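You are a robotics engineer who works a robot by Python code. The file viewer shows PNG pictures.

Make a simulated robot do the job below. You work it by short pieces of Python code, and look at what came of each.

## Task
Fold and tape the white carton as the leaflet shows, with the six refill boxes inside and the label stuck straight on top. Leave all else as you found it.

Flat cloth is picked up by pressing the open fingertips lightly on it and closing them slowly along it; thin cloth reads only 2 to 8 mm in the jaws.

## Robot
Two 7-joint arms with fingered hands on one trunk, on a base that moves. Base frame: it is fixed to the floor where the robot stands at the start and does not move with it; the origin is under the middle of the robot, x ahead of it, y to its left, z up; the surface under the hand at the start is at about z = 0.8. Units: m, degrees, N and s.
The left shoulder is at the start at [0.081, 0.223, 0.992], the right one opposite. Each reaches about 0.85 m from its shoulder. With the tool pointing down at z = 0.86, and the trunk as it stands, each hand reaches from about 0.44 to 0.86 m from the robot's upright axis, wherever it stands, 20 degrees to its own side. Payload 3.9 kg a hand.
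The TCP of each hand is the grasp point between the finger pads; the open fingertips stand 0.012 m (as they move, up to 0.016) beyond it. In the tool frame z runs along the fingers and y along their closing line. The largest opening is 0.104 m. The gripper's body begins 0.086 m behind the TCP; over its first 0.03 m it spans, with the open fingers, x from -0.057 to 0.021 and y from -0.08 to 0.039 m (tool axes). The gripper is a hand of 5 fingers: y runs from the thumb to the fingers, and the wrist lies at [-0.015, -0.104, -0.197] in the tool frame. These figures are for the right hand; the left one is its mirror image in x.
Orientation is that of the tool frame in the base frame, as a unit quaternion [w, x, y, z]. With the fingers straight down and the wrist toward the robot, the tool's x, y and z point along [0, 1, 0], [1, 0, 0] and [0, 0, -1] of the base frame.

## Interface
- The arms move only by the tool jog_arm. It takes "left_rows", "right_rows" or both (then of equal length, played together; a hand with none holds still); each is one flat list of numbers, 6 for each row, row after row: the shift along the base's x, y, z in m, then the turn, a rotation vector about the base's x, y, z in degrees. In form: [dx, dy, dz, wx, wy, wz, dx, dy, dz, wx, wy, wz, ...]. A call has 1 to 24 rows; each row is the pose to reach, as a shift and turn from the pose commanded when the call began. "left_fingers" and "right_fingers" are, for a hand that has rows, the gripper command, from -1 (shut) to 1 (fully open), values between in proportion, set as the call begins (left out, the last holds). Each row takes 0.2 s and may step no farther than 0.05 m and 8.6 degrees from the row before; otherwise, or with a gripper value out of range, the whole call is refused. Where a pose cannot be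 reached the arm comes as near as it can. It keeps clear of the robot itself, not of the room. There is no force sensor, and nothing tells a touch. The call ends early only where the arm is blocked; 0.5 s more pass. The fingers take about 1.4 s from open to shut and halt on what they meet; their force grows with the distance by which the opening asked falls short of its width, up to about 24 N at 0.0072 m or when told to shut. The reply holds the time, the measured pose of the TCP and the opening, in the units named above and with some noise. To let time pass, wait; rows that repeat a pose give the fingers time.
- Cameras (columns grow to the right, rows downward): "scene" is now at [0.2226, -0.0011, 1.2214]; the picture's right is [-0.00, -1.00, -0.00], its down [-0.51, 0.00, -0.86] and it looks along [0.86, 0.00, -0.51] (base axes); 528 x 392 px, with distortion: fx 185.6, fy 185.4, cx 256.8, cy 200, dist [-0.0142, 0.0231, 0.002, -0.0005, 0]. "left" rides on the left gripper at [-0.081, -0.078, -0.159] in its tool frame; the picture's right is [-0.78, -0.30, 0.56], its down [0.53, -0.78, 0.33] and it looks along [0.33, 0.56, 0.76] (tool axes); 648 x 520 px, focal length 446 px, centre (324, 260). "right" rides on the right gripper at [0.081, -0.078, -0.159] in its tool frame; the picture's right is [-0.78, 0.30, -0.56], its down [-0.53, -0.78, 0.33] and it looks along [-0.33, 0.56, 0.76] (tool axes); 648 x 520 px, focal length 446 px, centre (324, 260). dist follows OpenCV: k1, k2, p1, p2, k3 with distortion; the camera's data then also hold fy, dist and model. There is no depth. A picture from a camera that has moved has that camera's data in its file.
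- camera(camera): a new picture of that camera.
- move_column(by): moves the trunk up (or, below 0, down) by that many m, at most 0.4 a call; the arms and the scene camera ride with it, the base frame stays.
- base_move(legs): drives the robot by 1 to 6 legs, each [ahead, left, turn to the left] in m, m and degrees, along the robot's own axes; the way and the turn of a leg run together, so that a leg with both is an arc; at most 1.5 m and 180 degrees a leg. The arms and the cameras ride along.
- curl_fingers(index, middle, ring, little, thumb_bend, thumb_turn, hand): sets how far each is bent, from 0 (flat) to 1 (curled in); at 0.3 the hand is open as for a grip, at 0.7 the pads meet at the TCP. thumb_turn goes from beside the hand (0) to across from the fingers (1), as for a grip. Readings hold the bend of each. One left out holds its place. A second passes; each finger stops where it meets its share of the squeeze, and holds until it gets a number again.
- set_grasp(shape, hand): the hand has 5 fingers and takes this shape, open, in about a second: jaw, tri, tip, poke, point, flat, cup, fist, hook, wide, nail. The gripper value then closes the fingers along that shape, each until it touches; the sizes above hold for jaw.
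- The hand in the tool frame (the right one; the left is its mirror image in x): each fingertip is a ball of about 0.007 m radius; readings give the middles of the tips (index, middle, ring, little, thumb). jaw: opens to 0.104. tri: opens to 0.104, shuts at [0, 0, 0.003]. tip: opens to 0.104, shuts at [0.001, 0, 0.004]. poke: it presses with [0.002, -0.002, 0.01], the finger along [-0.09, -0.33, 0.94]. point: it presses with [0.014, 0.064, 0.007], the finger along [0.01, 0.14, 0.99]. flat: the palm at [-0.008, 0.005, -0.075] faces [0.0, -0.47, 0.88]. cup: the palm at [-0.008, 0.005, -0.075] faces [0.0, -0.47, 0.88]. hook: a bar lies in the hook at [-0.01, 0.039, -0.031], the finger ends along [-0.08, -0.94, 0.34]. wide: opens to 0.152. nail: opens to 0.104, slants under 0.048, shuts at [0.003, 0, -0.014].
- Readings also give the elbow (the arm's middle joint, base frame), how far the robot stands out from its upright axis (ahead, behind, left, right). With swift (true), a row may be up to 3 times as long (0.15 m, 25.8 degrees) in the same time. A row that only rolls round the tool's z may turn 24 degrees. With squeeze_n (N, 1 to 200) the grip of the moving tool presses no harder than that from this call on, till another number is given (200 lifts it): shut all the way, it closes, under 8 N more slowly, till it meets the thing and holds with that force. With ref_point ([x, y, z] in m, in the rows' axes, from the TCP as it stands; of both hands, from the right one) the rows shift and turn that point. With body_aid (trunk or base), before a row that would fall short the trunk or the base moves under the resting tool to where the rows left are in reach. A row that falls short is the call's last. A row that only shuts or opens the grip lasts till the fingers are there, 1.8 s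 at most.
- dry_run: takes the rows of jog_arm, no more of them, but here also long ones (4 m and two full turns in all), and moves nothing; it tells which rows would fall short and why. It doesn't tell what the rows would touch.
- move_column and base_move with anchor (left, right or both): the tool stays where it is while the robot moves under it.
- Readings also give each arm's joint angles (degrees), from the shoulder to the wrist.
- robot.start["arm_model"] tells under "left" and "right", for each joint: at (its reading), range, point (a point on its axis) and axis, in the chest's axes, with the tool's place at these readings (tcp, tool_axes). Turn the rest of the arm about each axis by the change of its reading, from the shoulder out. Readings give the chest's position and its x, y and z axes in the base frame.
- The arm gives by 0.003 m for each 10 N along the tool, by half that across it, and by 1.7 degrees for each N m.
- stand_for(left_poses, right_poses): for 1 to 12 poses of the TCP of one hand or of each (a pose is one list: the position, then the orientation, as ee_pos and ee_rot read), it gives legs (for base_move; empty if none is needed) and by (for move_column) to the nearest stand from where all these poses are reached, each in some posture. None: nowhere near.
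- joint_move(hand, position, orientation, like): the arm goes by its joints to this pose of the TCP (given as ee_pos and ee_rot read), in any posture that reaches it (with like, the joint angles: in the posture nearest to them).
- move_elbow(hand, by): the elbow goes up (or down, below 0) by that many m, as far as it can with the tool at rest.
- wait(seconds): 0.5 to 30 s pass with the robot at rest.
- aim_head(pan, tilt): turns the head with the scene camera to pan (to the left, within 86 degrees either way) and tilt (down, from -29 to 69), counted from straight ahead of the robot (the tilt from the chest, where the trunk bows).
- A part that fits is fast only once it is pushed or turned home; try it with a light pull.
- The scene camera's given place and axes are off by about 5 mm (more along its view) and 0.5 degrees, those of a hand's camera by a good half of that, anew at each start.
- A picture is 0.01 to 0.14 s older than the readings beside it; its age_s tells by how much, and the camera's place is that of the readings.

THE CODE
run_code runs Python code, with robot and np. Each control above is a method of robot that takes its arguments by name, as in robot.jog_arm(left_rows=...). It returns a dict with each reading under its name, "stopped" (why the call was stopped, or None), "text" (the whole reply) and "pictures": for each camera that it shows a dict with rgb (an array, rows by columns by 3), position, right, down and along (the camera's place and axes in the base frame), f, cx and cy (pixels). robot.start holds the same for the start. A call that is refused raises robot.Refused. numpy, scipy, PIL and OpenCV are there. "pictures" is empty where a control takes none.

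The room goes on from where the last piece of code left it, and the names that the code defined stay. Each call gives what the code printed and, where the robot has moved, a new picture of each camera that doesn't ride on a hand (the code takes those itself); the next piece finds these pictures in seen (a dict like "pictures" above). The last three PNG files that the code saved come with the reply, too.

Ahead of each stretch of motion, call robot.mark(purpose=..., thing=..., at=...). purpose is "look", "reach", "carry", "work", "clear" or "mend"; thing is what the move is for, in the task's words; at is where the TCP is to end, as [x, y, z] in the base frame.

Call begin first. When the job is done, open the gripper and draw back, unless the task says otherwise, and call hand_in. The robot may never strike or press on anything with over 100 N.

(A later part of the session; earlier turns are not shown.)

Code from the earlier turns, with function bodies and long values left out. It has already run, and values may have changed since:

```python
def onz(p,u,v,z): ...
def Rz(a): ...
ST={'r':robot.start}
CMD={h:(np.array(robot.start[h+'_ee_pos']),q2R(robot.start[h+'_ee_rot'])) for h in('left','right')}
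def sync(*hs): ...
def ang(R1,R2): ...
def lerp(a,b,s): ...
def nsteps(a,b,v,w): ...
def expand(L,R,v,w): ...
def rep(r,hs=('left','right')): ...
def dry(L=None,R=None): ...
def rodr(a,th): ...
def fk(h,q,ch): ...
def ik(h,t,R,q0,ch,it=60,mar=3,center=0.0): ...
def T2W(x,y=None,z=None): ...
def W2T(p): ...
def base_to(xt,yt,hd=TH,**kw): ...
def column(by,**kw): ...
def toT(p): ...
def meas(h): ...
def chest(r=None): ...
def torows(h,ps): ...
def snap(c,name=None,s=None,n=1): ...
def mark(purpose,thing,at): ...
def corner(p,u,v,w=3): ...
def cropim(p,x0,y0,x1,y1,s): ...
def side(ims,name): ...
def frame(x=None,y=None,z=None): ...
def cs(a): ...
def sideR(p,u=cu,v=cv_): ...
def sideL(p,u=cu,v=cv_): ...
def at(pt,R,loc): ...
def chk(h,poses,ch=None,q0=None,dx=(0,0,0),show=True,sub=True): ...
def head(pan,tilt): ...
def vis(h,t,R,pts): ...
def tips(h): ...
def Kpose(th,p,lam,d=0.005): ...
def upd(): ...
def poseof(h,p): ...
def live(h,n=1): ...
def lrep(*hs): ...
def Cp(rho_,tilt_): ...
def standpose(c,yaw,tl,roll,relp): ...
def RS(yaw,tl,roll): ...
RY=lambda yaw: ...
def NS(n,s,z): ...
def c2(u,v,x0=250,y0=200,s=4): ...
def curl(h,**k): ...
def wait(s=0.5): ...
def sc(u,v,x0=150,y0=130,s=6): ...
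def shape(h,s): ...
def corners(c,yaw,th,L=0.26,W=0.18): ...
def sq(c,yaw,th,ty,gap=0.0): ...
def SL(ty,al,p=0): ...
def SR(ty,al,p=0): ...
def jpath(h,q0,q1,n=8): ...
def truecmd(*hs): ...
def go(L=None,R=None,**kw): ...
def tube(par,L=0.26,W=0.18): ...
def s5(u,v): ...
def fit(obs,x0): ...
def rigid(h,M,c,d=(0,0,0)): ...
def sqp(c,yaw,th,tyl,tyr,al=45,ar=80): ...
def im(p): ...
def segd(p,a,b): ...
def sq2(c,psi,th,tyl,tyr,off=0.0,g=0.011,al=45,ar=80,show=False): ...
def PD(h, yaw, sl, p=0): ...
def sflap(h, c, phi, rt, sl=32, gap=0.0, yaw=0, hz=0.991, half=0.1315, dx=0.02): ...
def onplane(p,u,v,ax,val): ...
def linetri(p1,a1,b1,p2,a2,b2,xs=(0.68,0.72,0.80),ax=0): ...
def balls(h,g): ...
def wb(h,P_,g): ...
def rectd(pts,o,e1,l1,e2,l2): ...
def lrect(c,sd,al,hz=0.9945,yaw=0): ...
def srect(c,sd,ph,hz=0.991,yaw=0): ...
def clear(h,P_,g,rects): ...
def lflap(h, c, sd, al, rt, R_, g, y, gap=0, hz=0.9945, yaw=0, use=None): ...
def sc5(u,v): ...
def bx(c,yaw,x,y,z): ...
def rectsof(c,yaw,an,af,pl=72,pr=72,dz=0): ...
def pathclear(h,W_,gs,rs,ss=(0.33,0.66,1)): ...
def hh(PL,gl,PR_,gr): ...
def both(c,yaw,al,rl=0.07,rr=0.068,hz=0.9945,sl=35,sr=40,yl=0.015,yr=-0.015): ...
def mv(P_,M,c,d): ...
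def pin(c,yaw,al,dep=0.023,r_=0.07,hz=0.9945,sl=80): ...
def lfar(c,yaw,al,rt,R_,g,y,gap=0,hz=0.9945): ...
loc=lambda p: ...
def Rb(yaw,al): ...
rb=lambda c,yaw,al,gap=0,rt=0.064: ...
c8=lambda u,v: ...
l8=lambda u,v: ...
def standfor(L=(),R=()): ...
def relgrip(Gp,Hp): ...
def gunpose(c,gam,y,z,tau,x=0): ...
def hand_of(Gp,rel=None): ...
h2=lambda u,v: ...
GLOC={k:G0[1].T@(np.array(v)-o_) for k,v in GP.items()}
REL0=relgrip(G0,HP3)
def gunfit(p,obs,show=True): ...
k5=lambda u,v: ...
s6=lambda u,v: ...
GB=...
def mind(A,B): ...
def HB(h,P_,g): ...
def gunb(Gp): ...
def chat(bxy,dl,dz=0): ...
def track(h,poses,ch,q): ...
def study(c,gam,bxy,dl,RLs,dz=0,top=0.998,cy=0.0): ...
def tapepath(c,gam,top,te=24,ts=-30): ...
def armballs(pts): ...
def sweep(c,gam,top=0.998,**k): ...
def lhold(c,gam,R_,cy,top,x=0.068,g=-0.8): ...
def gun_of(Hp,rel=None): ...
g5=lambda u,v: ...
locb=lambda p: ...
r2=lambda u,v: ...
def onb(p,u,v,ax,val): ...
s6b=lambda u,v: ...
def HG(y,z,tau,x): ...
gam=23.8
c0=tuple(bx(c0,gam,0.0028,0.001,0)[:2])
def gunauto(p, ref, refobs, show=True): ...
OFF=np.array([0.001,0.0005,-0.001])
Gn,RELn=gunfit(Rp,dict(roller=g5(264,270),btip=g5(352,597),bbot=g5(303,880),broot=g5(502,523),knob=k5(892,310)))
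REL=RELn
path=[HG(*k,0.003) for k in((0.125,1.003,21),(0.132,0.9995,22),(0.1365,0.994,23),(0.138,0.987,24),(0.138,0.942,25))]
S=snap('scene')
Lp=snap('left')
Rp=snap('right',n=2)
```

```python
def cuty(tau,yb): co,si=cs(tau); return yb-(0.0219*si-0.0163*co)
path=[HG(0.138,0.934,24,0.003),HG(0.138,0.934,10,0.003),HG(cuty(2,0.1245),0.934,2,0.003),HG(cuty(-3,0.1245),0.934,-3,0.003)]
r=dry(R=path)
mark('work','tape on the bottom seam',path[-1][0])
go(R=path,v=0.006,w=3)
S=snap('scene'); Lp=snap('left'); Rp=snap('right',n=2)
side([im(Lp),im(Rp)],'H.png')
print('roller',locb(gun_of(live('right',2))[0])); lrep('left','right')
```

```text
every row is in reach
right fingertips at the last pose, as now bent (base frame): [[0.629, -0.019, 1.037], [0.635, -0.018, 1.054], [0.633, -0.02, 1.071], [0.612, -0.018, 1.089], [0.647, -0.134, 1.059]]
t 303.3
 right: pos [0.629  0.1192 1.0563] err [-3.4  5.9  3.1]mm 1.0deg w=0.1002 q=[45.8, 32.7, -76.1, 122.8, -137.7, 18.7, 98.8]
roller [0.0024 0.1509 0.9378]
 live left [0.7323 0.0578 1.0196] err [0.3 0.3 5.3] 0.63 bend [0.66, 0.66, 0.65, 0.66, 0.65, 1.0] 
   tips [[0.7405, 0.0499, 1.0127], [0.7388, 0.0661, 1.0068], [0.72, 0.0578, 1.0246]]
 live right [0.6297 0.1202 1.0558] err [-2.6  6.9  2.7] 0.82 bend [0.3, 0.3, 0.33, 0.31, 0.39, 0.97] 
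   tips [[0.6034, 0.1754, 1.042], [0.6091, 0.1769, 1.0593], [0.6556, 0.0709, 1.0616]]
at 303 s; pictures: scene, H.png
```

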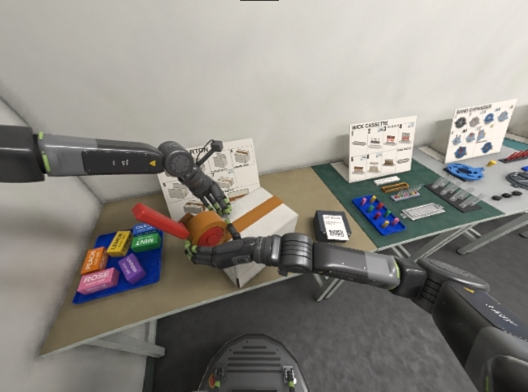

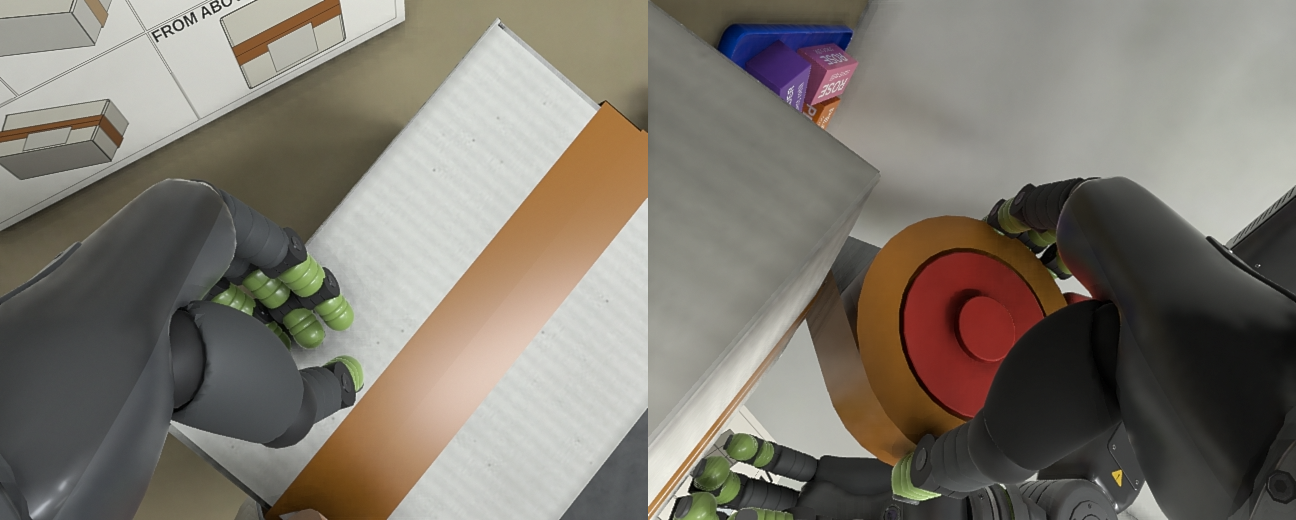

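```python
path=[HG(0.165,0.936,0,0.003),HG(0.195,0.95,18,0.003)]
mark('clear','tape gun',path[-1][0])
go(R=path,v=0.008,w=4)
S=snap('scene'); Lp=snap('left'); Rp=snap('right',n=2)
side([im(Lp),im(Rp)],'H.png'); side([cropim(S,165,190,285,300,8)],'S.png')
lrep('right')
```

```text
t 307.1
 right: pos [0.5931 0.2022 1.0649] err [-0.5  1.1  0.5]mm 0.3deg w=0.1 q=[43.3, 12.1, -78.1, 127.8, -161.1, 55.3, 101.2]
 live right [0.5945 0.2033 1.0634] err [ 0.8  2.2 -1. ] 0.53 bend [0.3, 0.3, 0.33, 0.31, 0.39, 0.97] 
   tips [[0.5716, 0.2486, 1.027], [0.576, 0.2561, 1.0429], [0.6174, 0.1594, 1.0896]]
at 307 s; pictures: scene, H.png, S.png
```

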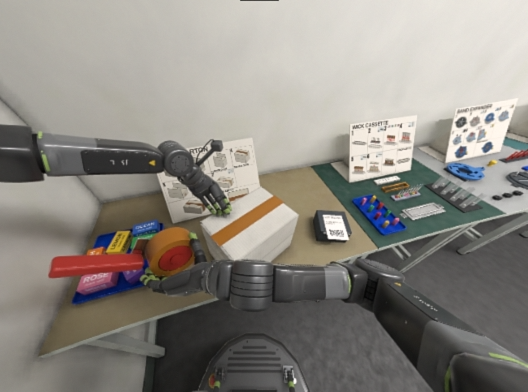

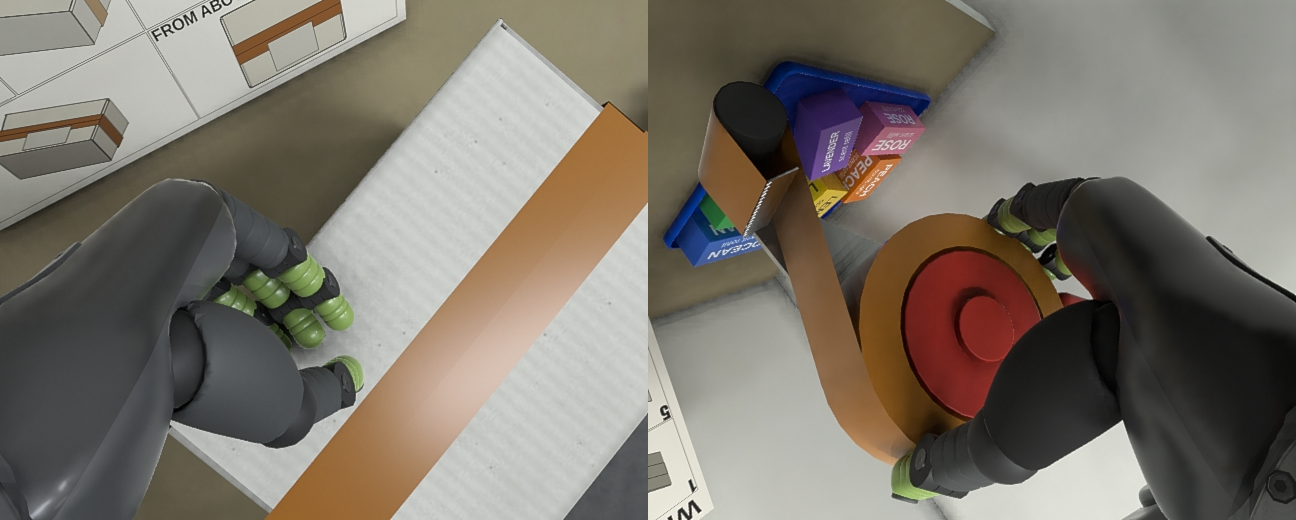

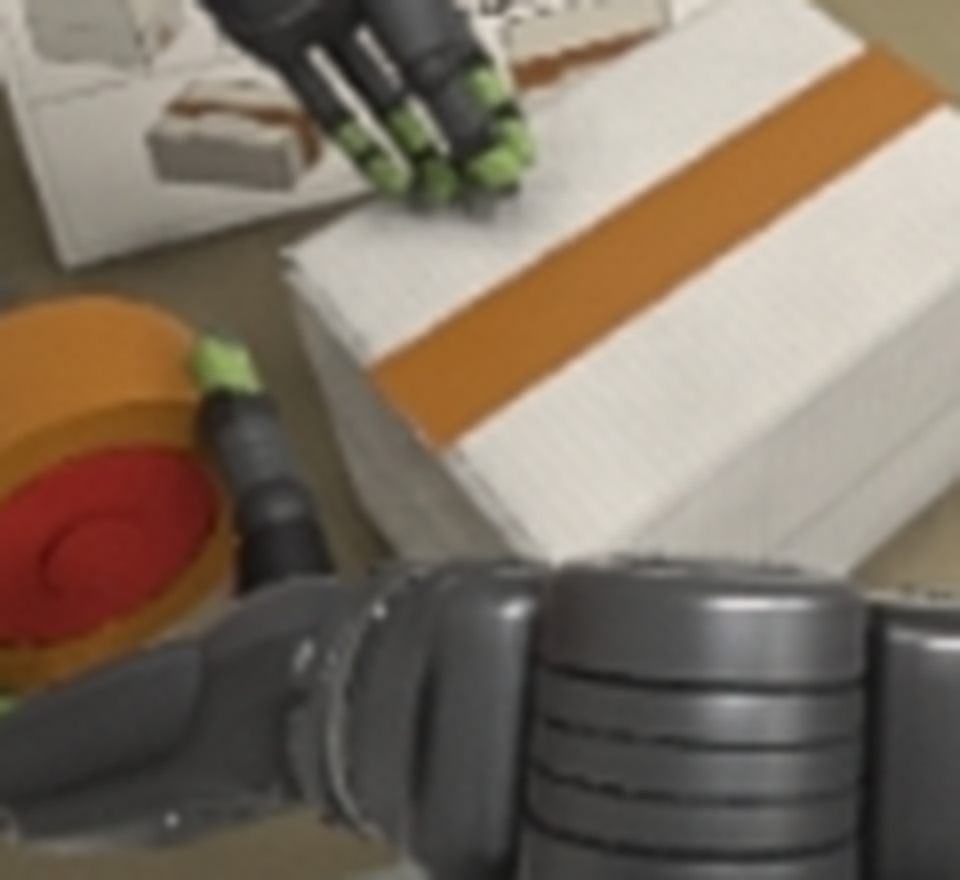

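```python
import time, inspect
S=snap('scene','s.png',3,n=4); Rp=snap('right','r.png',2,n=2); Lp=snap('left','l.png',2,n=2)
print(c0,gam,CMD); print(ST['r']['text'])
```

```text
(np.float64(0.6973139737073636), np.float64(-0.0037395126784000882)) 23.8 {'left': (array([0.732 , 0.0575, 1.0144]), array([[-0.161 ,  0.8161, -0.555 ],
       [ 0.9131, -0.0903, -0.3976],
       [-0.3746, -0.5708, -0.7306]])), 'right': (array([0.5936, 0.2011, 1.0644]), array([[ 0.0916, -0.3792,  0.9208],
       [-0.4877,  0.7891,  0.3735],
       [-0.8682, -0.4832, -0.1127]]))}
t: 307.1
left_ee_pos: [0.7179, -0.1622, 1.0186]
left_ee_rot: [-0.117, 0.739, 0.567, -0.345]
left_grip_width: 0.0117
left_shape: jaw
left_bend: [0.66, 0.66, 0.66, 0.66, 0.65, 1.0]
left_fingertips: [[-0.0058, 0.0114, 0.0037], [0.0114, 0.0118, 0.0025], [0.0277, 0.013, -0.0002], [0.0428, 0.0154, -0.012], [0.0, -0.0129, 0.0031]]
left_joint angles: [106.3, 36.8, -121.9, 96.3, -72.8, 45.5, -103.3]
left_elbow: [0.7351, 0.2073, 1.3328]
right_ee_pos: [0.6264, 0.0178, 1.0649]
right_ee_rot: [0.65, -0.217, 0.715, -0.141]
right_grip_width: 0.1
right_shape: wide
right_bend: [0.3, 0.3, 0.33, 0.31, 0.39, 0.97]
right_fingertips: [[0.0071, 0.062, -0.0002], [-0.01, 0.0585, 0.0047], [-0.0274, 0.0546, 0.0008], [-0.0428, 0.0571, -0.021], [0.001, -0.056, 0.002]]
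right_joint angles: [43.3, 12.1, -78.1, 127.8, -161.1, 55.3, 101.2]
right_elbow: [0.3267, -0.3345, 1.0323]
right joints allow a turn about the tool's z of: [100.0, -80.0]
trunk travel left (down, up): [-0.381, 0.011]
robot x, y, heading: [0.2799, 0.0298, -34.2]
stands out: [0.542, 0.31, 0.486, 0.343]
chest position: [0.2563, 0.0423, 1.2651]
chest axes: [[0.829, -0.5592, -0.0017], [0.5592, 0.829, -0.0007], [0.0018, -0.0004, 1.0]]
head pan, tilt: [0.0, 45.9]
at 307 s; pictures: s.png, r.png, l.png
```

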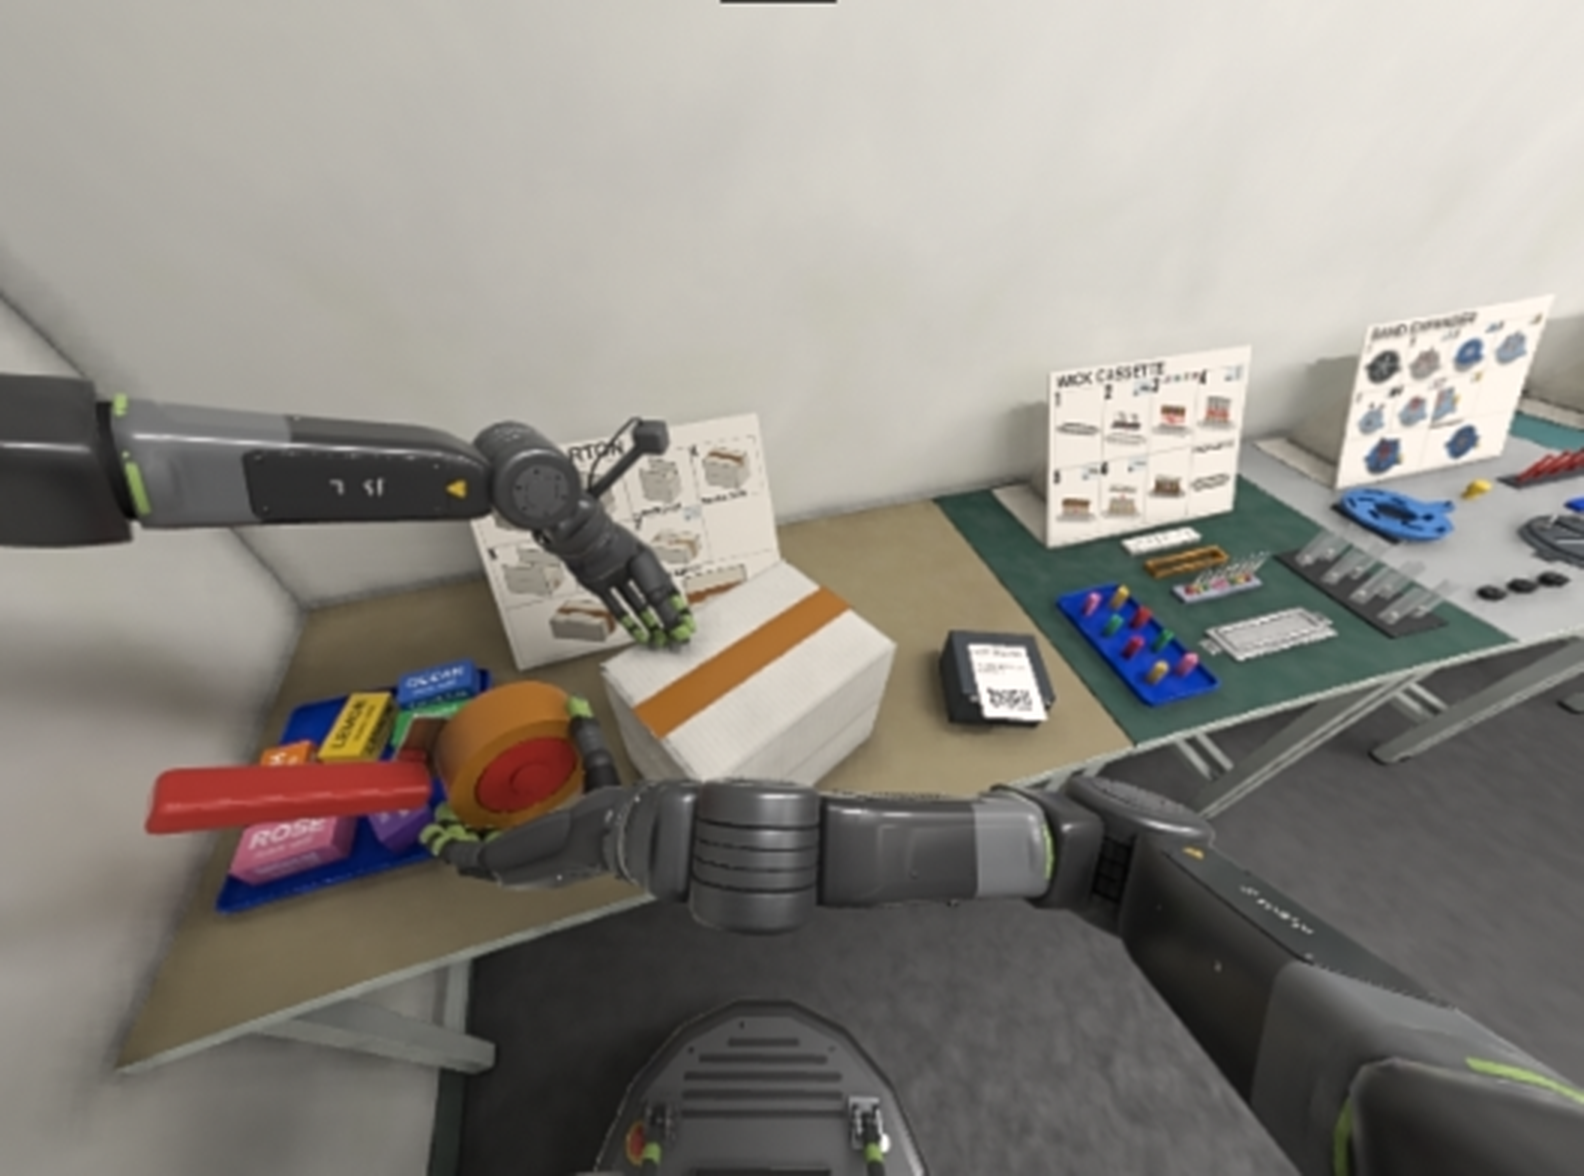

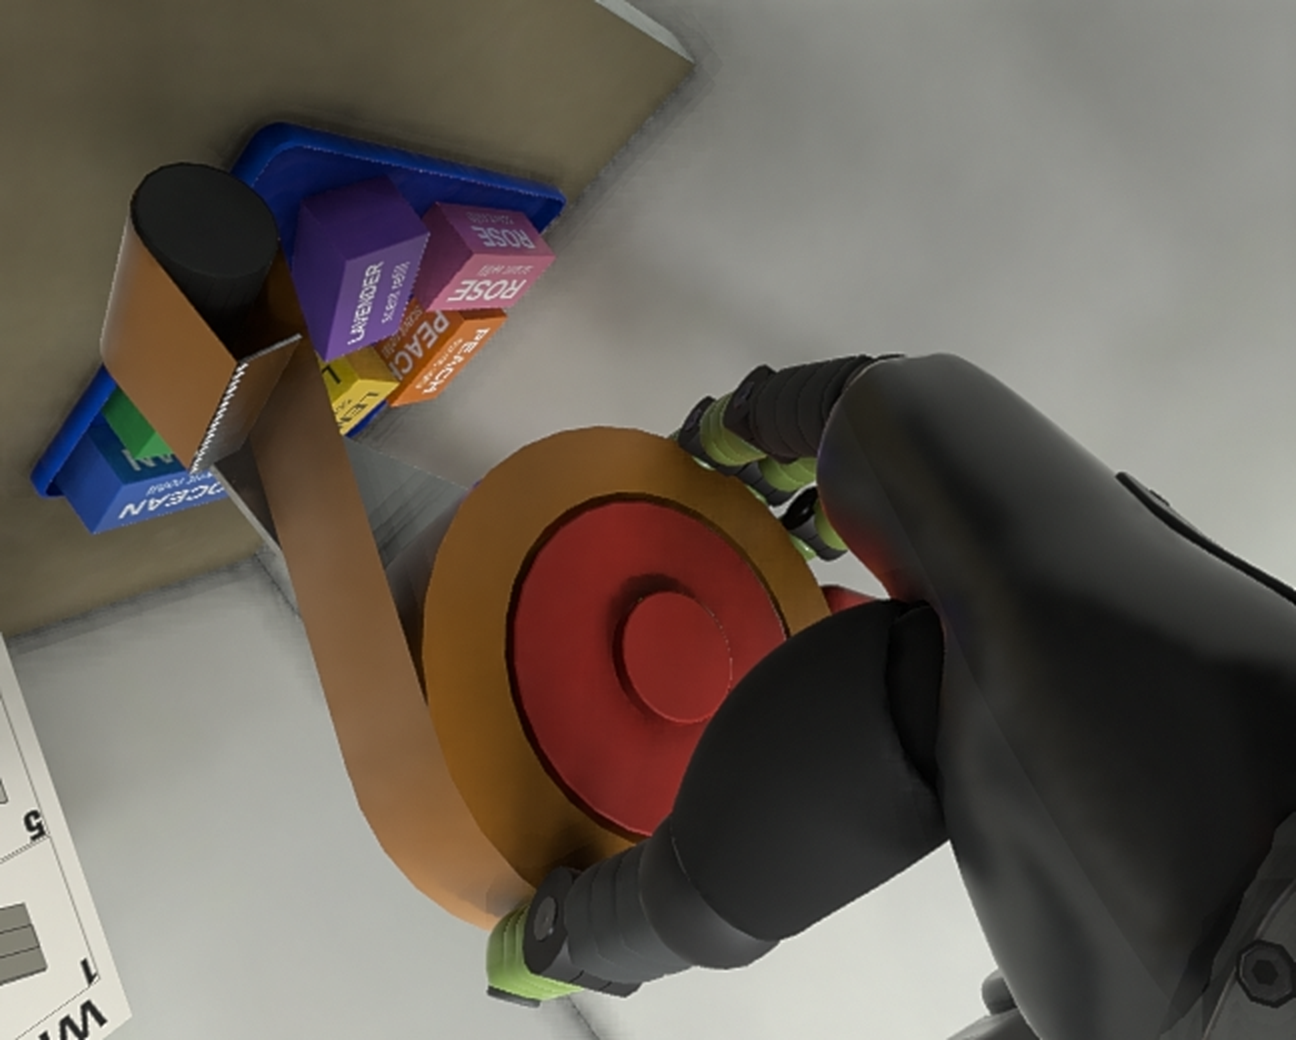

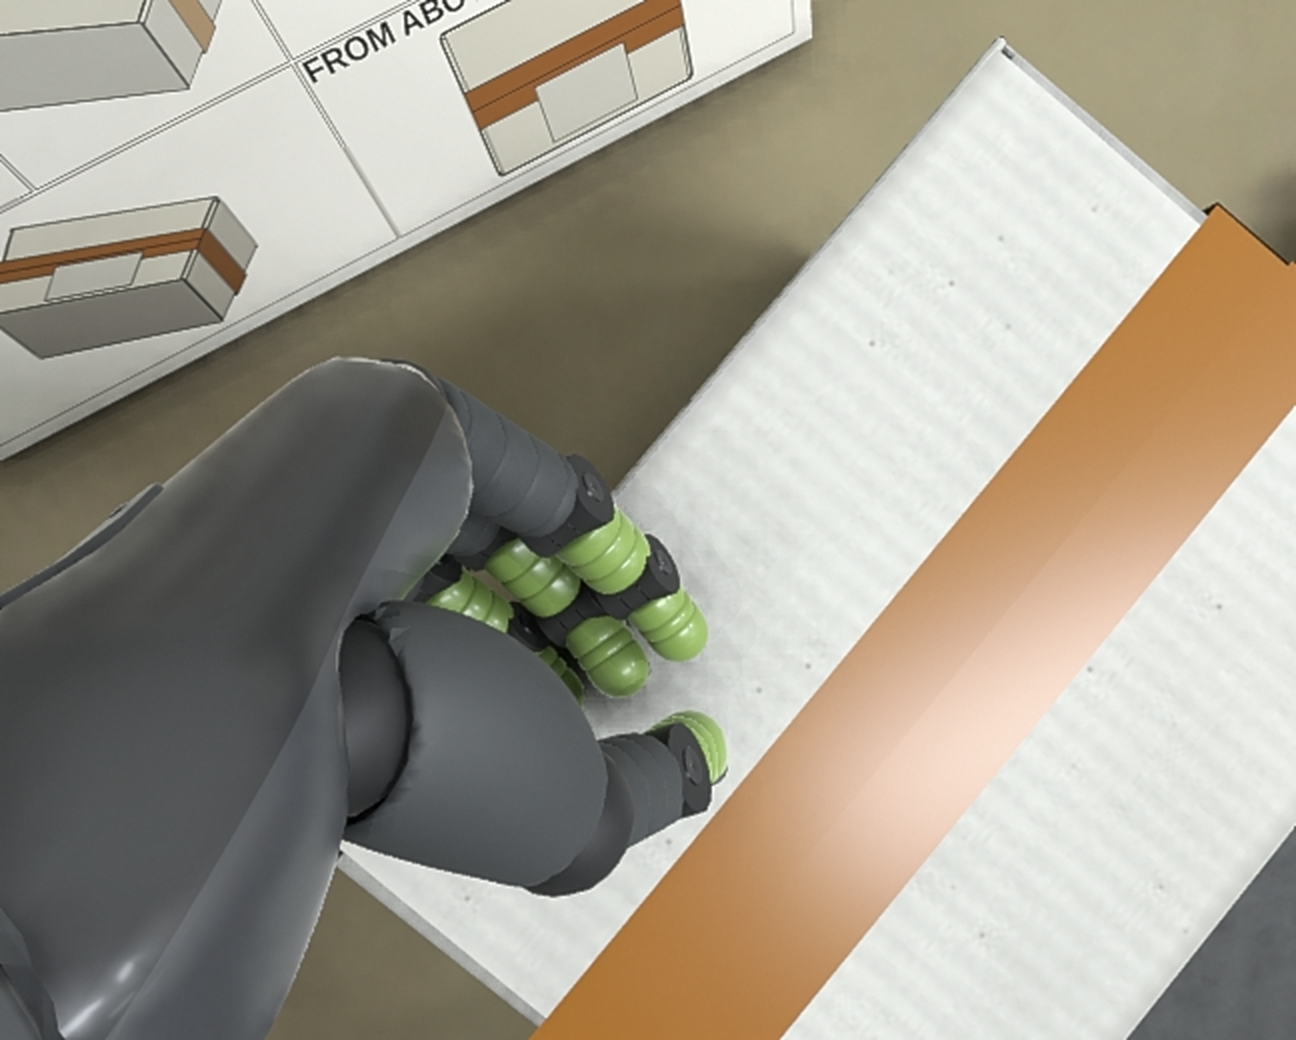

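```python
S=snap('scene',None,n=8)
cropim(S,185,195,265,275,12).save('c1.png')
side([cropim(Rp,40,70,170,265,5),cropim(Rp,280,270,400,390,5)]).save('c2.png') if False else None
print(GLOC); print(OFF); print(REL); print(REL0)
```

```text
{'roller': array([0.   , 0.   , 0.026]), 'btip': array([-0.0219, -0.0163,  0.0246]), 'bbot': array([-0.0223, -0.0158, -0.0255]), 'knob': array([-0.1203, -0.    ,  0.0276]), 'broot': array([-0.0251, -0.0041,  0.0246])}
[ 0.001   0.0005 -0.001 ]
(array([-0.1184, -0.0024,  0.0141]), array([[ 0.975 ,  0.1892,  0.1164],
       [-0.1912,  0.9815,  0.0065],
       [ 0.113 ,  0.0286, -0.9932]]))
(array([-0.118 , -0.001 ,  0.0106]), array([[ 0.9497,  0.1866,  0.2513],
       [-0.1812,  0.9824, -0.0447],
       [ 0.2552,  0.0031, -0.9669]]))
at 307 s; pictures: c1.png
```

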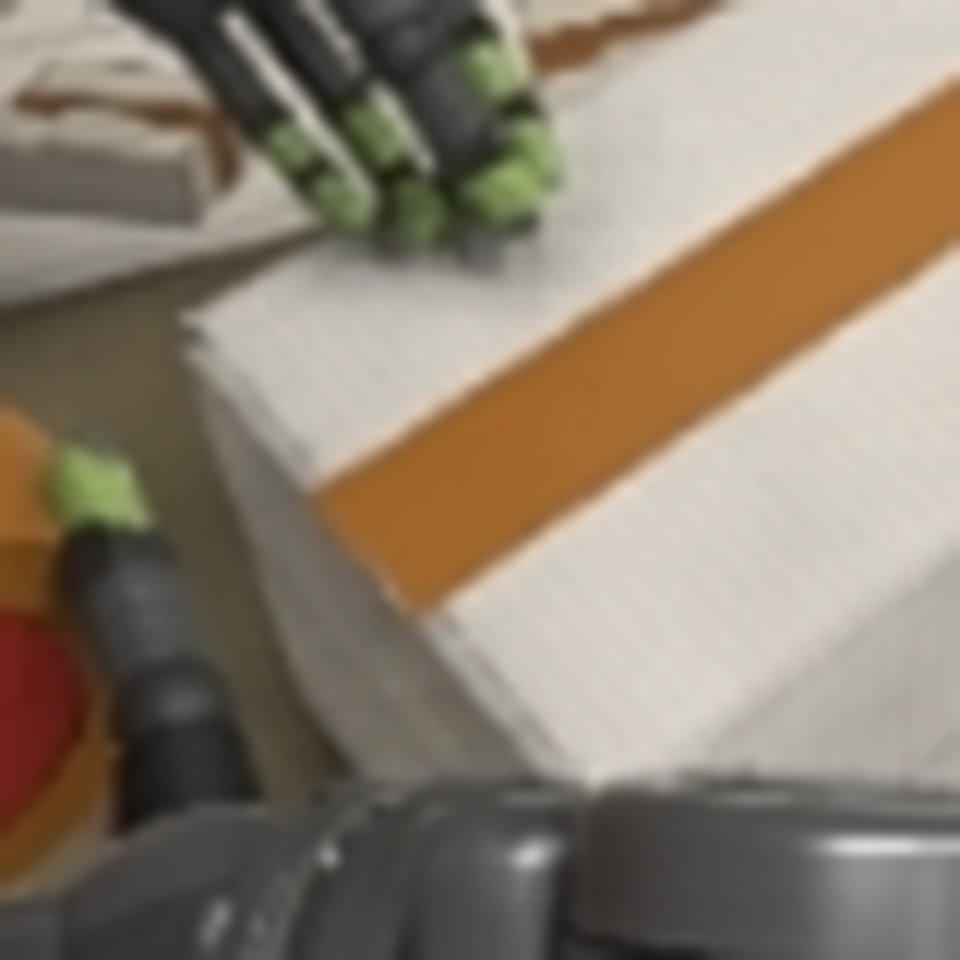

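```python
side([cropim(Rp,40,70,170,265,5),cropim(Rp,280,270,400,390,5)],'c2.png')
np.set_printoptions(suppress=True,linewidth=160)
print(GB.round(3))
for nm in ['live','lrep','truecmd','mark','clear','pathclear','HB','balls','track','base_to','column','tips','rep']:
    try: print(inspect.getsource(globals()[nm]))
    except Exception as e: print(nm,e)
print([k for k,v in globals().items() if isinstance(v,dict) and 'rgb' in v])
```

```text
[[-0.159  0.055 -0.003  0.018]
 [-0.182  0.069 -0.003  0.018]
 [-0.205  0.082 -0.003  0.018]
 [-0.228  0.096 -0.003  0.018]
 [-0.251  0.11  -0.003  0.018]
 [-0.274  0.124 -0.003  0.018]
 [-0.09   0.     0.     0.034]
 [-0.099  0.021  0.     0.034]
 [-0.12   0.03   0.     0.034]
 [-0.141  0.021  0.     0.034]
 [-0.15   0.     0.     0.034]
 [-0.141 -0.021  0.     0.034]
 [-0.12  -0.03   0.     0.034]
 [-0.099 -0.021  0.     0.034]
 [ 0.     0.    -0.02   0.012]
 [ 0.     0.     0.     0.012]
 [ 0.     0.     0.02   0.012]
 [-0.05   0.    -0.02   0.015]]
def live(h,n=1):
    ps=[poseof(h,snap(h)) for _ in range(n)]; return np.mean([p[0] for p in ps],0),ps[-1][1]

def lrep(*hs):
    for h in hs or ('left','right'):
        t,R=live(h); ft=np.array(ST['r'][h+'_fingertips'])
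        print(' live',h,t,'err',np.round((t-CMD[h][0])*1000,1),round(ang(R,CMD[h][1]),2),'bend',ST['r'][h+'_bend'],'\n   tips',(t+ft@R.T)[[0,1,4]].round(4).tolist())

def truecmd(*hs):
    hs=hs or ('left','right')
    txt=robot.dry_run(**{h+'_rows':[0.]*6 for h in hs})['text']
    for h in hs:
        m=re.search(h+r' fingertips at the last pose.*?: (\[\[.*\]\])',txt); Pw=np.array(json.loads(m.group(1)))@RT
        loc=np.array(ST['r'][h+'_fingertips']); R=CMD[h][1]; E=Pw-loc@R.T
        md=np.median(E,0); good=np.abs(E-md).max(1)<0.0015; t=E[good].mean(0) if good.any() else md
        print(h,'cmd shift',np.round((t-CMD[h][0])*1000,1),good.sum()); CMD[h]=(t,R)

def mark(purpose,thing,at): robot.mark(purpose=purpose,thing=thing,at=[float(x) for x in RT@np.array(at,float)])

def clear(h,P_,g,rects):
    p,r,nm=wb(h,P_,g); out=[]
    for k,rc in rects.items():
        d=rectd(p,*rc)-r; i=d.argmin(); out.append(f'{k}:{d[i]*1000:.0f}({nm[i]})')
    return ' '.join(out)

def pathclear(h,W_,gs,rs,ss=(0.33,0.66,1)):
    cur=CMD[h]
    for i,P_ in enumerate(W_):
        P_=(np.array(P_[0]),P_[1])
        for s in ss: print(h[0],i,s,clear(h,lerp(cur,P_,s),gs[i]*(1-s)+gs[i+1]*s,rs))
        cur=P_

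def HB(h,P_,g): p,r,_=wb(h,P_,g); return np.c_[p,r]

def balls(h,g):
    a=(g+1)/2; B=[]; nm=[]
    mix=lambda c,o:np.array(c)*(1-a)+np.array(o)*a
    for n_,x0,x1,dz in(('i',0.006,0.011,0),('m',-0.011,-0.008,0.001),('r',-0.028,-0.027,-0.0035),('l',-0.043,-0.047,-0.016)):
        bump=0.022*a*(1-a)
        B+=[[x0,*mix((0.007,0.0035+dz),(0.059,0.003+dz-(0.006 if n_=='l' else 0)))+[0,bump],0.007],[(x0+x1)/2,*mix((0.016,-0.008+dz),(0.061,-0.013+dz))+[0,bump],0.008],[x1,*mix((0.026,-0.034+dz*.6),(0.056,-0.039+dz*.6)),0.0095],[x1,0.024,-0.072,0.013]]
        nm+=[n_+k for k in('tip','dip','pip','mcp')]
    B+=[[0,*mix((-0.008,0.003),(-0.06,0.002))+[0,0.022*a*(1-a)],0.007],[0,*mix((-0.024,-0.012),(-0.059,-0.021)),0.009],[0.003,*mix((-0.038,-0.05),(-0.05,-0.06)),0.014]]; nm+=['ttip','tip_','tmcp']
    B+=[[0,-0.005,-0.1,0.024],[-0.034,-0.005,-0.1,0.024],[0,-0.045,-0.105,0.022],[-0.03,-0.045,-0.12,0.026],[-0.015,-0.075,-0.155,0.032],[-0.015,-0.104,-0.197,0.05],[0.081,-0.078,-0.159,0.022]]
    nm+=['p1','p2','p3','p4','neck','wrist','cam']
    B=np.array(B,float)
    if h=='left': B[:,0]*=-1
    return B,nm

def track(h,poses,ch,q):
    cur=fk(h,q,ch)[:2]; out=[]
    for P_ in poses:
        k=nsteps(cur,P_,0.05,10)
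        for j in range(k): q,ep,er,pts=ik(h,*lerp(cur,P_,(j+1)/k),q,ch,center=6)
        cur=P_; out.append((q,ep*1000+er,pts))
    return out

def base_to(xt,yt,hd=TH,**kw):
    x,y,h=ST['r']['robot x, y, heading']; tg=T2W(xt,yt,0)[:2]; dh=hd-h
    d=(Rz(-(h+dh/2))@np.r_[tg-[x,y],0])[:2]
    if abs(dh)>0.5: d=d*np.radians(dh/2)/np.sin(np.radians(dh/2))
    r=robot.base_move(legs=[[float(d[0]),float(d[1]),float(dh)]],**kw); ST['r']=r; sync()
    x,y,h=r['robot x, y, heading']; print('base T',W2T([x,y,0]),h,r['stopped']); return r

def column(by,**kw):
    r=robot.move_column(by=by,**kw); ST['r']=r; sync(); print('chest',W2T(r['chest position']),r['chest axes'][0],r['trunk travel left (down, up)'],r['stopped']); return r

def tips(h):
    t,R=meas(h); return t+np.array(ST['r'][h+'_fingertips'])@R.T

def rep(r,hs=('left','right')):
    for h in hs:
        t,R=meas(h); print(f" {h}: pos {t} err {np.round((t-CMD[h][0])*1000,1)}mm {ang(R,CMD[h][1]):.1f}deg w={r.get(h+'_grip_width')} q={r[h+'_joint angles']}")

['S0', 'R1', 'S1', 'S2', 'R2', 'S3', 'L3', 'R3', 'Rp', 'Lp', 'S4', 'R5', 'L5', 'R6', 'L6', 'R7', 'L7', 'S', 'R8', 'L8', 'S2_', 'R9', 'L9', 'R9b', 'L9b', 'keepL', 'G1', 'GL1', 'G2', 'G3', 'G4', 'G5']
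at 307 s; pictures: c2.png
```

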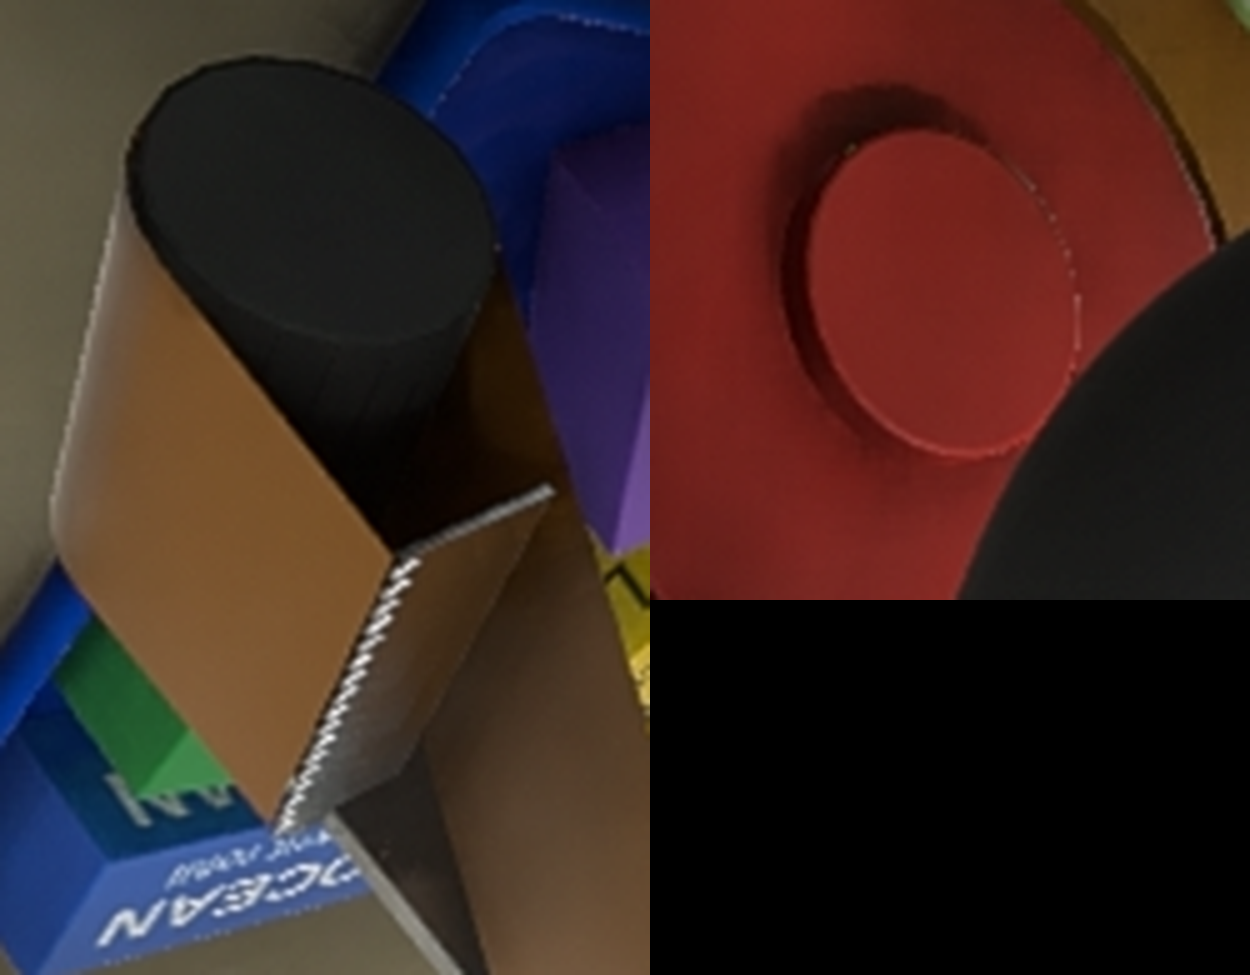

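```python
g5=lambda u,v:(40+u/5-0.4,70+v/5-0.4); k5=lambda u,v:(280+(u-650)/5-0.4,270+v/5-0.4)
RELold=REL
Gn,RELn=gunfit(Rp,{'roller':g5(313,201),'btip':g5(396,556),'bbot':g5(276,831),'broot':g5(552,490),'knob':k5(942,294)})
print('roller centre box',locb(Gn[0]),'axes in box\n',(Rz(-gam)@Gn[1]).round(3))
print('rel change',ang(RELn[1],REL[1]),RELn[0]-REL[0])
Go=gun_of(poseof('right',Rp)); print('old rel roller',locb(Go[0]),(Rz(-gam)@Go[1]).round(3))
# carton features in left cam
for nm,uv in {'far right corner':(1003,38),'far left':(340,857),'left edge':(537,1024),'tape far right':(1217,205),'tape near right':(1292,264),'near edge':(1128,1038),'near edge2':(1295,828),'tape far left':(532,1038),'tape near left':(782,1038),'far edge':(615,492)}.items():
    print(nm,locb(onz(Lp,uv[0]/2,uv[1]/2,0.993)),locb(onz(Lp,uv[0]/2,uv[1]/2,0.990)))
for nm,uv in {'far left':(180,318),'tape far':(310,497),'tape near':(418,618),'near left':(585,780)}.items():
    print('S',nm,locb(onz(S,185+uv[0]/12-0.46,195+uv[1]/12-0.46,0.993)))
```

```text
gun shift mm [ 4.2  2.4 -3.6] turn deg (n,l,a) [ -3.5 -14.7   1.1] res [ 1.2 -0.1 -0.8 -0.4 -0.3 -0.4 -0.6  1.1  0.6 -0.3]
roller centre box [-0.0113  0.198   0.9464] axes in box
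 [[-0.124  0.013 -0.992]
 [-0.297  0.954  0.05 ]
 [-0.947 -0.3    0.114]]
rel change 6.908051535570013 [-0.0022 -0.0014  0.0002]
old rel roller [0.0029 0.1958 0.9501] [[-0.005  0.004 -1.   ]
 [-0.315  0.949  0.006]
 [-0.949 -0.315  0.004]]
far right corner [ 0.0939 -0.1339  0.993 ] [ 0.094  -0.1361  0.99  ]
far left [0.0852 0.1251 0.993 ] [0.0851 0.1265 0.99  ]
left edge [0.0228 0.1254 0.993 ] [0.0218 0.1268 0.99  ]
tape far right [ 0.0253 -0.1391  0.993 ] [ 0.0245 -0.1414  0.99  ]
tape near right [ 0.0009 -0.1409  0.993 ] [-0.0004 -0.1431  0.99  ]
near edge [-0.0933  0.035   0.993 ] [-0.0959  0.0351  0.99  ]
near edge2 [-0.0926 -0.0326  0.993 ] [-0.0951 -0.0334  0.99  ]
tape far left [0.0215 0.1287 0.993 ] [0.0205 0.1302 0.99  ]
tape near left [-0.0257  0.0902  0.993 ] [-0.0273  0.0911  0.99  ]
far edge [0.0927 0.0159 0.993 ] [0.0928 0.0158 0.99  ]
S far left [0.1048 0.1302 0.993 ]
S tape far [0.0321 0.1329 0.993 ]
S tape near [-0.015   0.1309  0.993 ]
S near left [-0.0756  0.1244  0.993 ]
at 307 s; pictures: none, as the robot has not moved
```

```python
REL=RELn
c0=tuple(bx(c0,gam,0.0,-0.004,0)[:2]); gam=24.6
print(c0,gam)
top=0.993; yw=0.133
for nm,uv in {'far right corner':(1003,38),'left edge':(537,1024),'tape far right':(1217,205),'tape far left':(532,1038),'tape near left':(782,1038),'near edge':(1128,1038)}.items(): print(nm,locb(onz(Lp,uv[0]/2,uv[1]/2,0.993)))
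xs=-0.001
path=[(0.185,1.0,25),(0.16,1.025,30),(0.10,1.025,35),(0.09,top+0.009,35),(0.128,top+0.009,42),(0.138,top+0.004,44),(0.141,top-0.005,45),(0.141,top-0.058,45),(0.14,top-0.06,10)]
W_=[HG(*k,xs) for k in path]
chk('right',W_); dry(R=W_)
LB=np.vstack([HB('left',CMD['left'],-0.8)])
for k,P_ in zip(path,W_):
    g_=gunpose(c0,gam,*k,xs); A_=np.vstack([gunb(g_),HB('right',P_,1)])
    d=np.linalg.norm(A_[:,None,:3]-LB[None,:,:3],axis=2)-A_[:,None,3]-LB[None,:,3]
    hb=HB('right',P_,1); lb=np.array([locb(p) for p in hb[:,:3]]); ov=(np.abs(lb[:,0])<0.1)&(np.abs(lb[:,1])<0.14)
    print(k,'to left hand',d.min().round(3),'hand over top',(lb[ov,2]-hb[ov,3]-top).min().round(3) if ov.any() else None)
```

```text
(np.float64(0.6989281548927732), np.float64(-0.0073993513497993876)) 24.6
far right corner [ 0.0921 -0.1312  0.993 ]
left edge [0.0246 0.1291 0.993 ]
tape far right [ 0.0235 -0.1354  0.993 ]
tape far left [0.0233 0.1324 0.993 ]
tape near left [-0.0244  0.0945  0.993 ]
near edge [-0.0928  0.0403  0.993 ]
r 0 [  39    9  -69  132 -156   63   83] err 0mm 0.0deg elbow [ 0.4  -0.2   1.02] wrist [0.44 0.05 1.19]
r 1 [  46   10  -68  134 -152   68   83] err 0mm 0.0deg elbow [ 0.42 -0.21  1.04] wrist [0.44 0.04 1.21]
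r 2 [  48   18  -65  134 -145   65   78] err 0mm 0.0deg elbow [ 0.41 -0.26  1.06] wrist [ 0.46 -0.    1.21]
r 3 [  44   20  -64  133 -146   62   73] err 0mm 0.0deg elbow [ 0.39 -0.27  1.05] wrist [ 0.47 -0.01  1.19]
r 4 [  46   11  -73  132 -158   71   78] err 0mm 0.0deg elbow [ 0.42 -0.22  1.04] wrist [0.44 0.04 1.19]
r 5 [  48   10  -78  131 -161   72   80] err 0mm 0.0deg elbow [ 0.43 -0.21  1.05] wrist [0.43 0.06 1.18]
r 6 [  57   11  -86  131 -161   69   90] err 2mm 0.7deg elbow [ 0.45 -0.23  1.09] wrist [0.43 0.06 1.18]
r 7 [  23   10  -64  126 -161   68   54] err 21mm 4.0deg elbow [ 0.32 -0.18  0.97] wrist [0.45 0.04 1.12]
r 8 [  16   16  -47  125 -129   48   52] err 0mm 0.0deg elbow [ 0.28 -0.21  0.96] wrist [ 0.48 -0.04  1.11]
right hand would fall short: row 8, 9 (row 8: joint 5 at its end (1 is at the shoulder); short by 0.048 m and 0.0 degrees; another posture of the arm reaches the last pose; with body_aid the robot looks for a place from which the rows are in reach)
right fingertips at the last pose, as now bent (base frame): [[0.621, -0.005, 1.023], [0.625, -0.001, 1.04], [0.621, 0.001, 1.057], [0.598, 0.007, 1.071], [0.638, -0.111, 1.073]]
(0.185, 1.0, 25) to left hand 0.087 hand over top None
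(0.16, 1.025, 30) to left hand 0.069 hand over top None
(0.1, 1.025, 35) to left hand 0.031 hand over top 0.155
(0.09, 1.002, 35) to left hand 0.031 hand over top 0.132
(0.128, 1.002, 42) to left hand 0.061 hand over top None
(0.138, 0.997, 44) to left hand 0.067 hand over top None
(0.141, 0.988, 45) to left hand 0.07 hand over top None
(0.141, 0.9349999999999999, 45) to left hand 0.09 hand over top None
(0.14, 0.933, 10) to left hand 0.045 hand over top 0.062
at 307 s; pictures: scene
```

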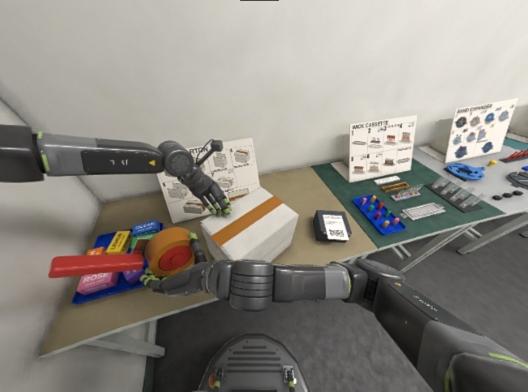

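```python
ch=chest(); qr=np.array(ST['r']['right_joint angles']); ql=np.array(ST['r']['left_joint angles'])
print([ (j['range']) for j in robot.start['arm_model']['right']['joints']] if 'joints' in robot.start['arm_model']['right'] else robot.start['arm_model']['right'].keys())
def scan(te,dx):
    path=[(0.185,1.0,25),(0.16,1.025,28),(0.10,1.025,30),(0.09,top+0.009,30),(0.128,top+0.009,te-4),(0.138,top+0.004,te-1),(0.141,top-0.005,te),(0.141,top-0.058,te),(0.14,top-0.06,0)]
    W_=[CMD['right']]+[HG(*k,xs) for k in path]
    c2=(ch[0]+np.array(dx),ch[1])
    q=qr.copy()
    for s in(0.33,0.66,1): q,_,_,_=ik('right',*CMD['right'],q,(ch[0]+np.array(dx)*s,ch[1]),center=6)
    o=track('right',W_,c2,q)
    q=ql.copy()
    for s in(0.33,0.66,1): q,ep,er,pts=ik('left',*CMD['left'],q,(ch[0]+np.array(dx)*s,ch[1]),center=0)
    return round(max(k[1] for k in o),1),o[-2][0].round().astype(int),'L',round(ep*1000+er,1),q.round().astype(int),pts[3].round(2)
for te in(35,40,45):
    for dx in[(0,0,0),(0,0,-0.05),(0,0,-0.09),(0,0.06,0),(-0.05,0,0),(-0.05,0,-0.06),(0,-0.05,0)]:
        print(te,dx,*scan(te,dx))
```

```text
dict_keys(['at', 'range', 'point', 'axis', 'slides', 'tcp', 'tool_axes'])
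35 (0, 0, 0) 0.1 [  26   13  -66  128 -160   60   63] L 0.1 [ 105   36 -122   95  -72   46 -104] [0.64 0.42 1.33]
35 (0, 0, -0.05) 0.1 [  43   14  -73  132 -157   64   80] L 0.0 [ 110   37 -120   96  -69   51 -104] [0.63 0.42 1.3 ]
35 (0, 0, -0.09) 0.1 [  56   13  -75  134 -152   66   90] L 0.0 [ 114   38 -118   96  -66   55 -105] [0.63 0.43 1.28]
35 (0, 0.06, 0) 0.1 [  21   21  -56  132 -150   59   54] L 0.0 [ 104   27 -120   89  -71   46 -100] [0.65 0.42 1.33]
35 (-0.05, 0, 0) 0.0 [  34   12  -66  119 -153   54   64] L 0.0 [ 101   34 -118   82  -66   50 -115] [0.6  0.4  1.31]
35 (-0.05, 0, -0.06) 0.0 [  51   13  -72  123 -149   58   79] L 0.0 [ 107   35 -116   83  -63   56 -114] [0.59 0.41 1.28]
35 (0, -0.05, 0) 14.9 [  14    0  -59  122 -161   66   48] L 0.0 [ 107   44 -123   99  -73   47 -108] [0.62 0.41 1.33]
40 (0, 0, 0) 4.1 [  17    7  -60  127 -161   66   49] L 0.1 [ 105   36 -122   95  -72   46 -104] [0.64 0.42 1.33]
40 (0, 0, -0.05) 0.1 [  49   12  -79  131 -160   66   84] L 0.0 [ 110   37 -120   96  -69   51 -104] [0.63 0.42 1.3 ]
40 (0, 0, -0.09) 0.1 [  62   12  -81  133 -155   68   94] L 0.0 [ 114   38 -118   96  -66   55 -105] [0.63 0.43 1.28]
40 (0, 0.06, 0) 0.1 [  22   20  -60  132 -156   61   55] L 0.0 [ 104   27 -120   89  -71   46 -100] [0.65 0.42 1.33]
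40 (-0.05, 0, 0) 0.1 [  37   12  -71  119 -158   57   67] L 0.0 [ 101   34 -118   82  -66   50 -115] [0.6  0.4  1.31]
40 (-0.05, 0, -0.06) 0.0 [  55   12  -77  123 -153   60   82] L 0.0 [ 107   35 -116   83  -63   56 -114] [0.59 0.41 1.28]
40 (0, -0.05, 0) 27.6 [  30    6  -71  121 -161   65   65] L 0.0 [ 107   44 -123   99  -73   47 -108] [0.62 0.41 1.33]
45 (0, 0, 0) 25.5 [  23   10  -64  126 -161   68   54] L 0.1 [ 105   36 -122   95  -72   46 -104] [0.64 0.42 1.33]
45 (0, 0, -0.05) 2.8 [  56   11  -85  130 -161   68   89] L 0.0 [ 110   37 -120   96  -69   51 -104] [0.63 0.42 1.3 ]
45 (0, 0, -0.09) 0.1 [  67    9  -87  133 -156   70   98] L 0.0 [ 114   38 -118   96  -66   55 -105] [0.63 0.43 1.28]
45 (0, 0.06, 0) 0.1 [  21   18  -62  132 -161   65   52] L 0.0 [ 104   27 -120   89  -71   46 -100] [0.65 0.42 1.33]
45 (-0.05, 0, 0) 1.6 [  34    9  -70  118 -161   61   62] L 0.0 [ 101   34 -118   82  -66   50 -115] [0.6  0.4  1.31]
45 (-0.05, 0, -0.06) 0.1 [  59   10  -82  123 -156   62   85] L 0.0 [ 107   35 -116   83  -63   56 -114] [0.59 0.41 1.28]
45 (0, -0.05, 0) 29.2 [  63    4  -97  120 -161   64  100] L 0.0 [ 107   44 -123   99  -73   47 -108] [0.62 0.41 1.33]
at 307 s; pictures: none, as the robot has not moved
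```

```python
truecmd('right')
yw=0.1325
path=[(0.185,0.995,24),(0.155,1.022,28),(0.105,1.022,30),(0.092,top+0.014,31),(0.092,top+0.0085,31)]
W_=[HG(*k,xs) for k in path]
rest=[HG(*k,xs) for k in [(0.128,top+0.009,35),(0.138,top+0.004,37),(0.140,top-0.005,37),(0.140,top-0.058,37)]]
r=dry(R=W_+rest)
if 'fall short' not in r['text']:
    mark('mend','tape leg on the left end wall',W_[-1][0])
    go(R=W_,v=0.03)
    go(R=[HG(0.11,top+0.0085,33,xs),HG(0.128,top+0.009,35,xs)],v=0.01)
    lrep()
    Rp=snap('right','r.png',2); Lp=snap('left','l.png',2)
    print(locb(gun_of(poseof('right',Rp))[0]))
```

```text
right cmd shift [-0.5  0.5 -0.8] 5
every row is in reach
right fingertips at the last pose, as now bent (base frame): [[0.617, 0.027, 0.983], [0.62, 0.038, 0.997], [0.615, 0.048, 1.011], [0.591, 0.059, 1.019], [0.63, -0.045, 1.077]]
t 309.1
 right: pos [0.621  0.1228 1.1091] err [-0.2 -0.1  1.3]mm 0.4deg w=0.1002 q=[56.3, 26.1, -75.0, 133.1, -147.0, 51.5, 87.9]
t 310.8
 right: pos [0.6047 0.161  1.1042] err [ 1.5 -1.2  0.2]mm 0.3deg w=0.0998 q=[55.4, 17.3, -78.4, 133.2, -154.8, 60.7, 90.8]
 live left [0.7327 0.0576 1.0192] err [0.7 0.1 4.8] 0.49 bend [0.66, 0.66, 0.66, 0.66, 0.65, 1.0] 
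   tips [[0.7409, 0.0498, 1.0122], [0.7392, 0.0659, 1.0064], [0.7204, 0.0576, 1.0242]]
 live right [0.6056 0.1625 1.1024] err [ 2.3  0.3 -1.6] 0.37 bend [0.3, 0.3, 0.33, 0.31, 0.39, 0.98] 
   tips [[0.5909, 0.1965, 1.0532], [0.5875, 0.2081, 1.066], [0.6232, 0.1296, 1.1443]]
[-0.0003  0.1267  1.0017]
at 311 s; pictures: scene, r.png, l.png
```

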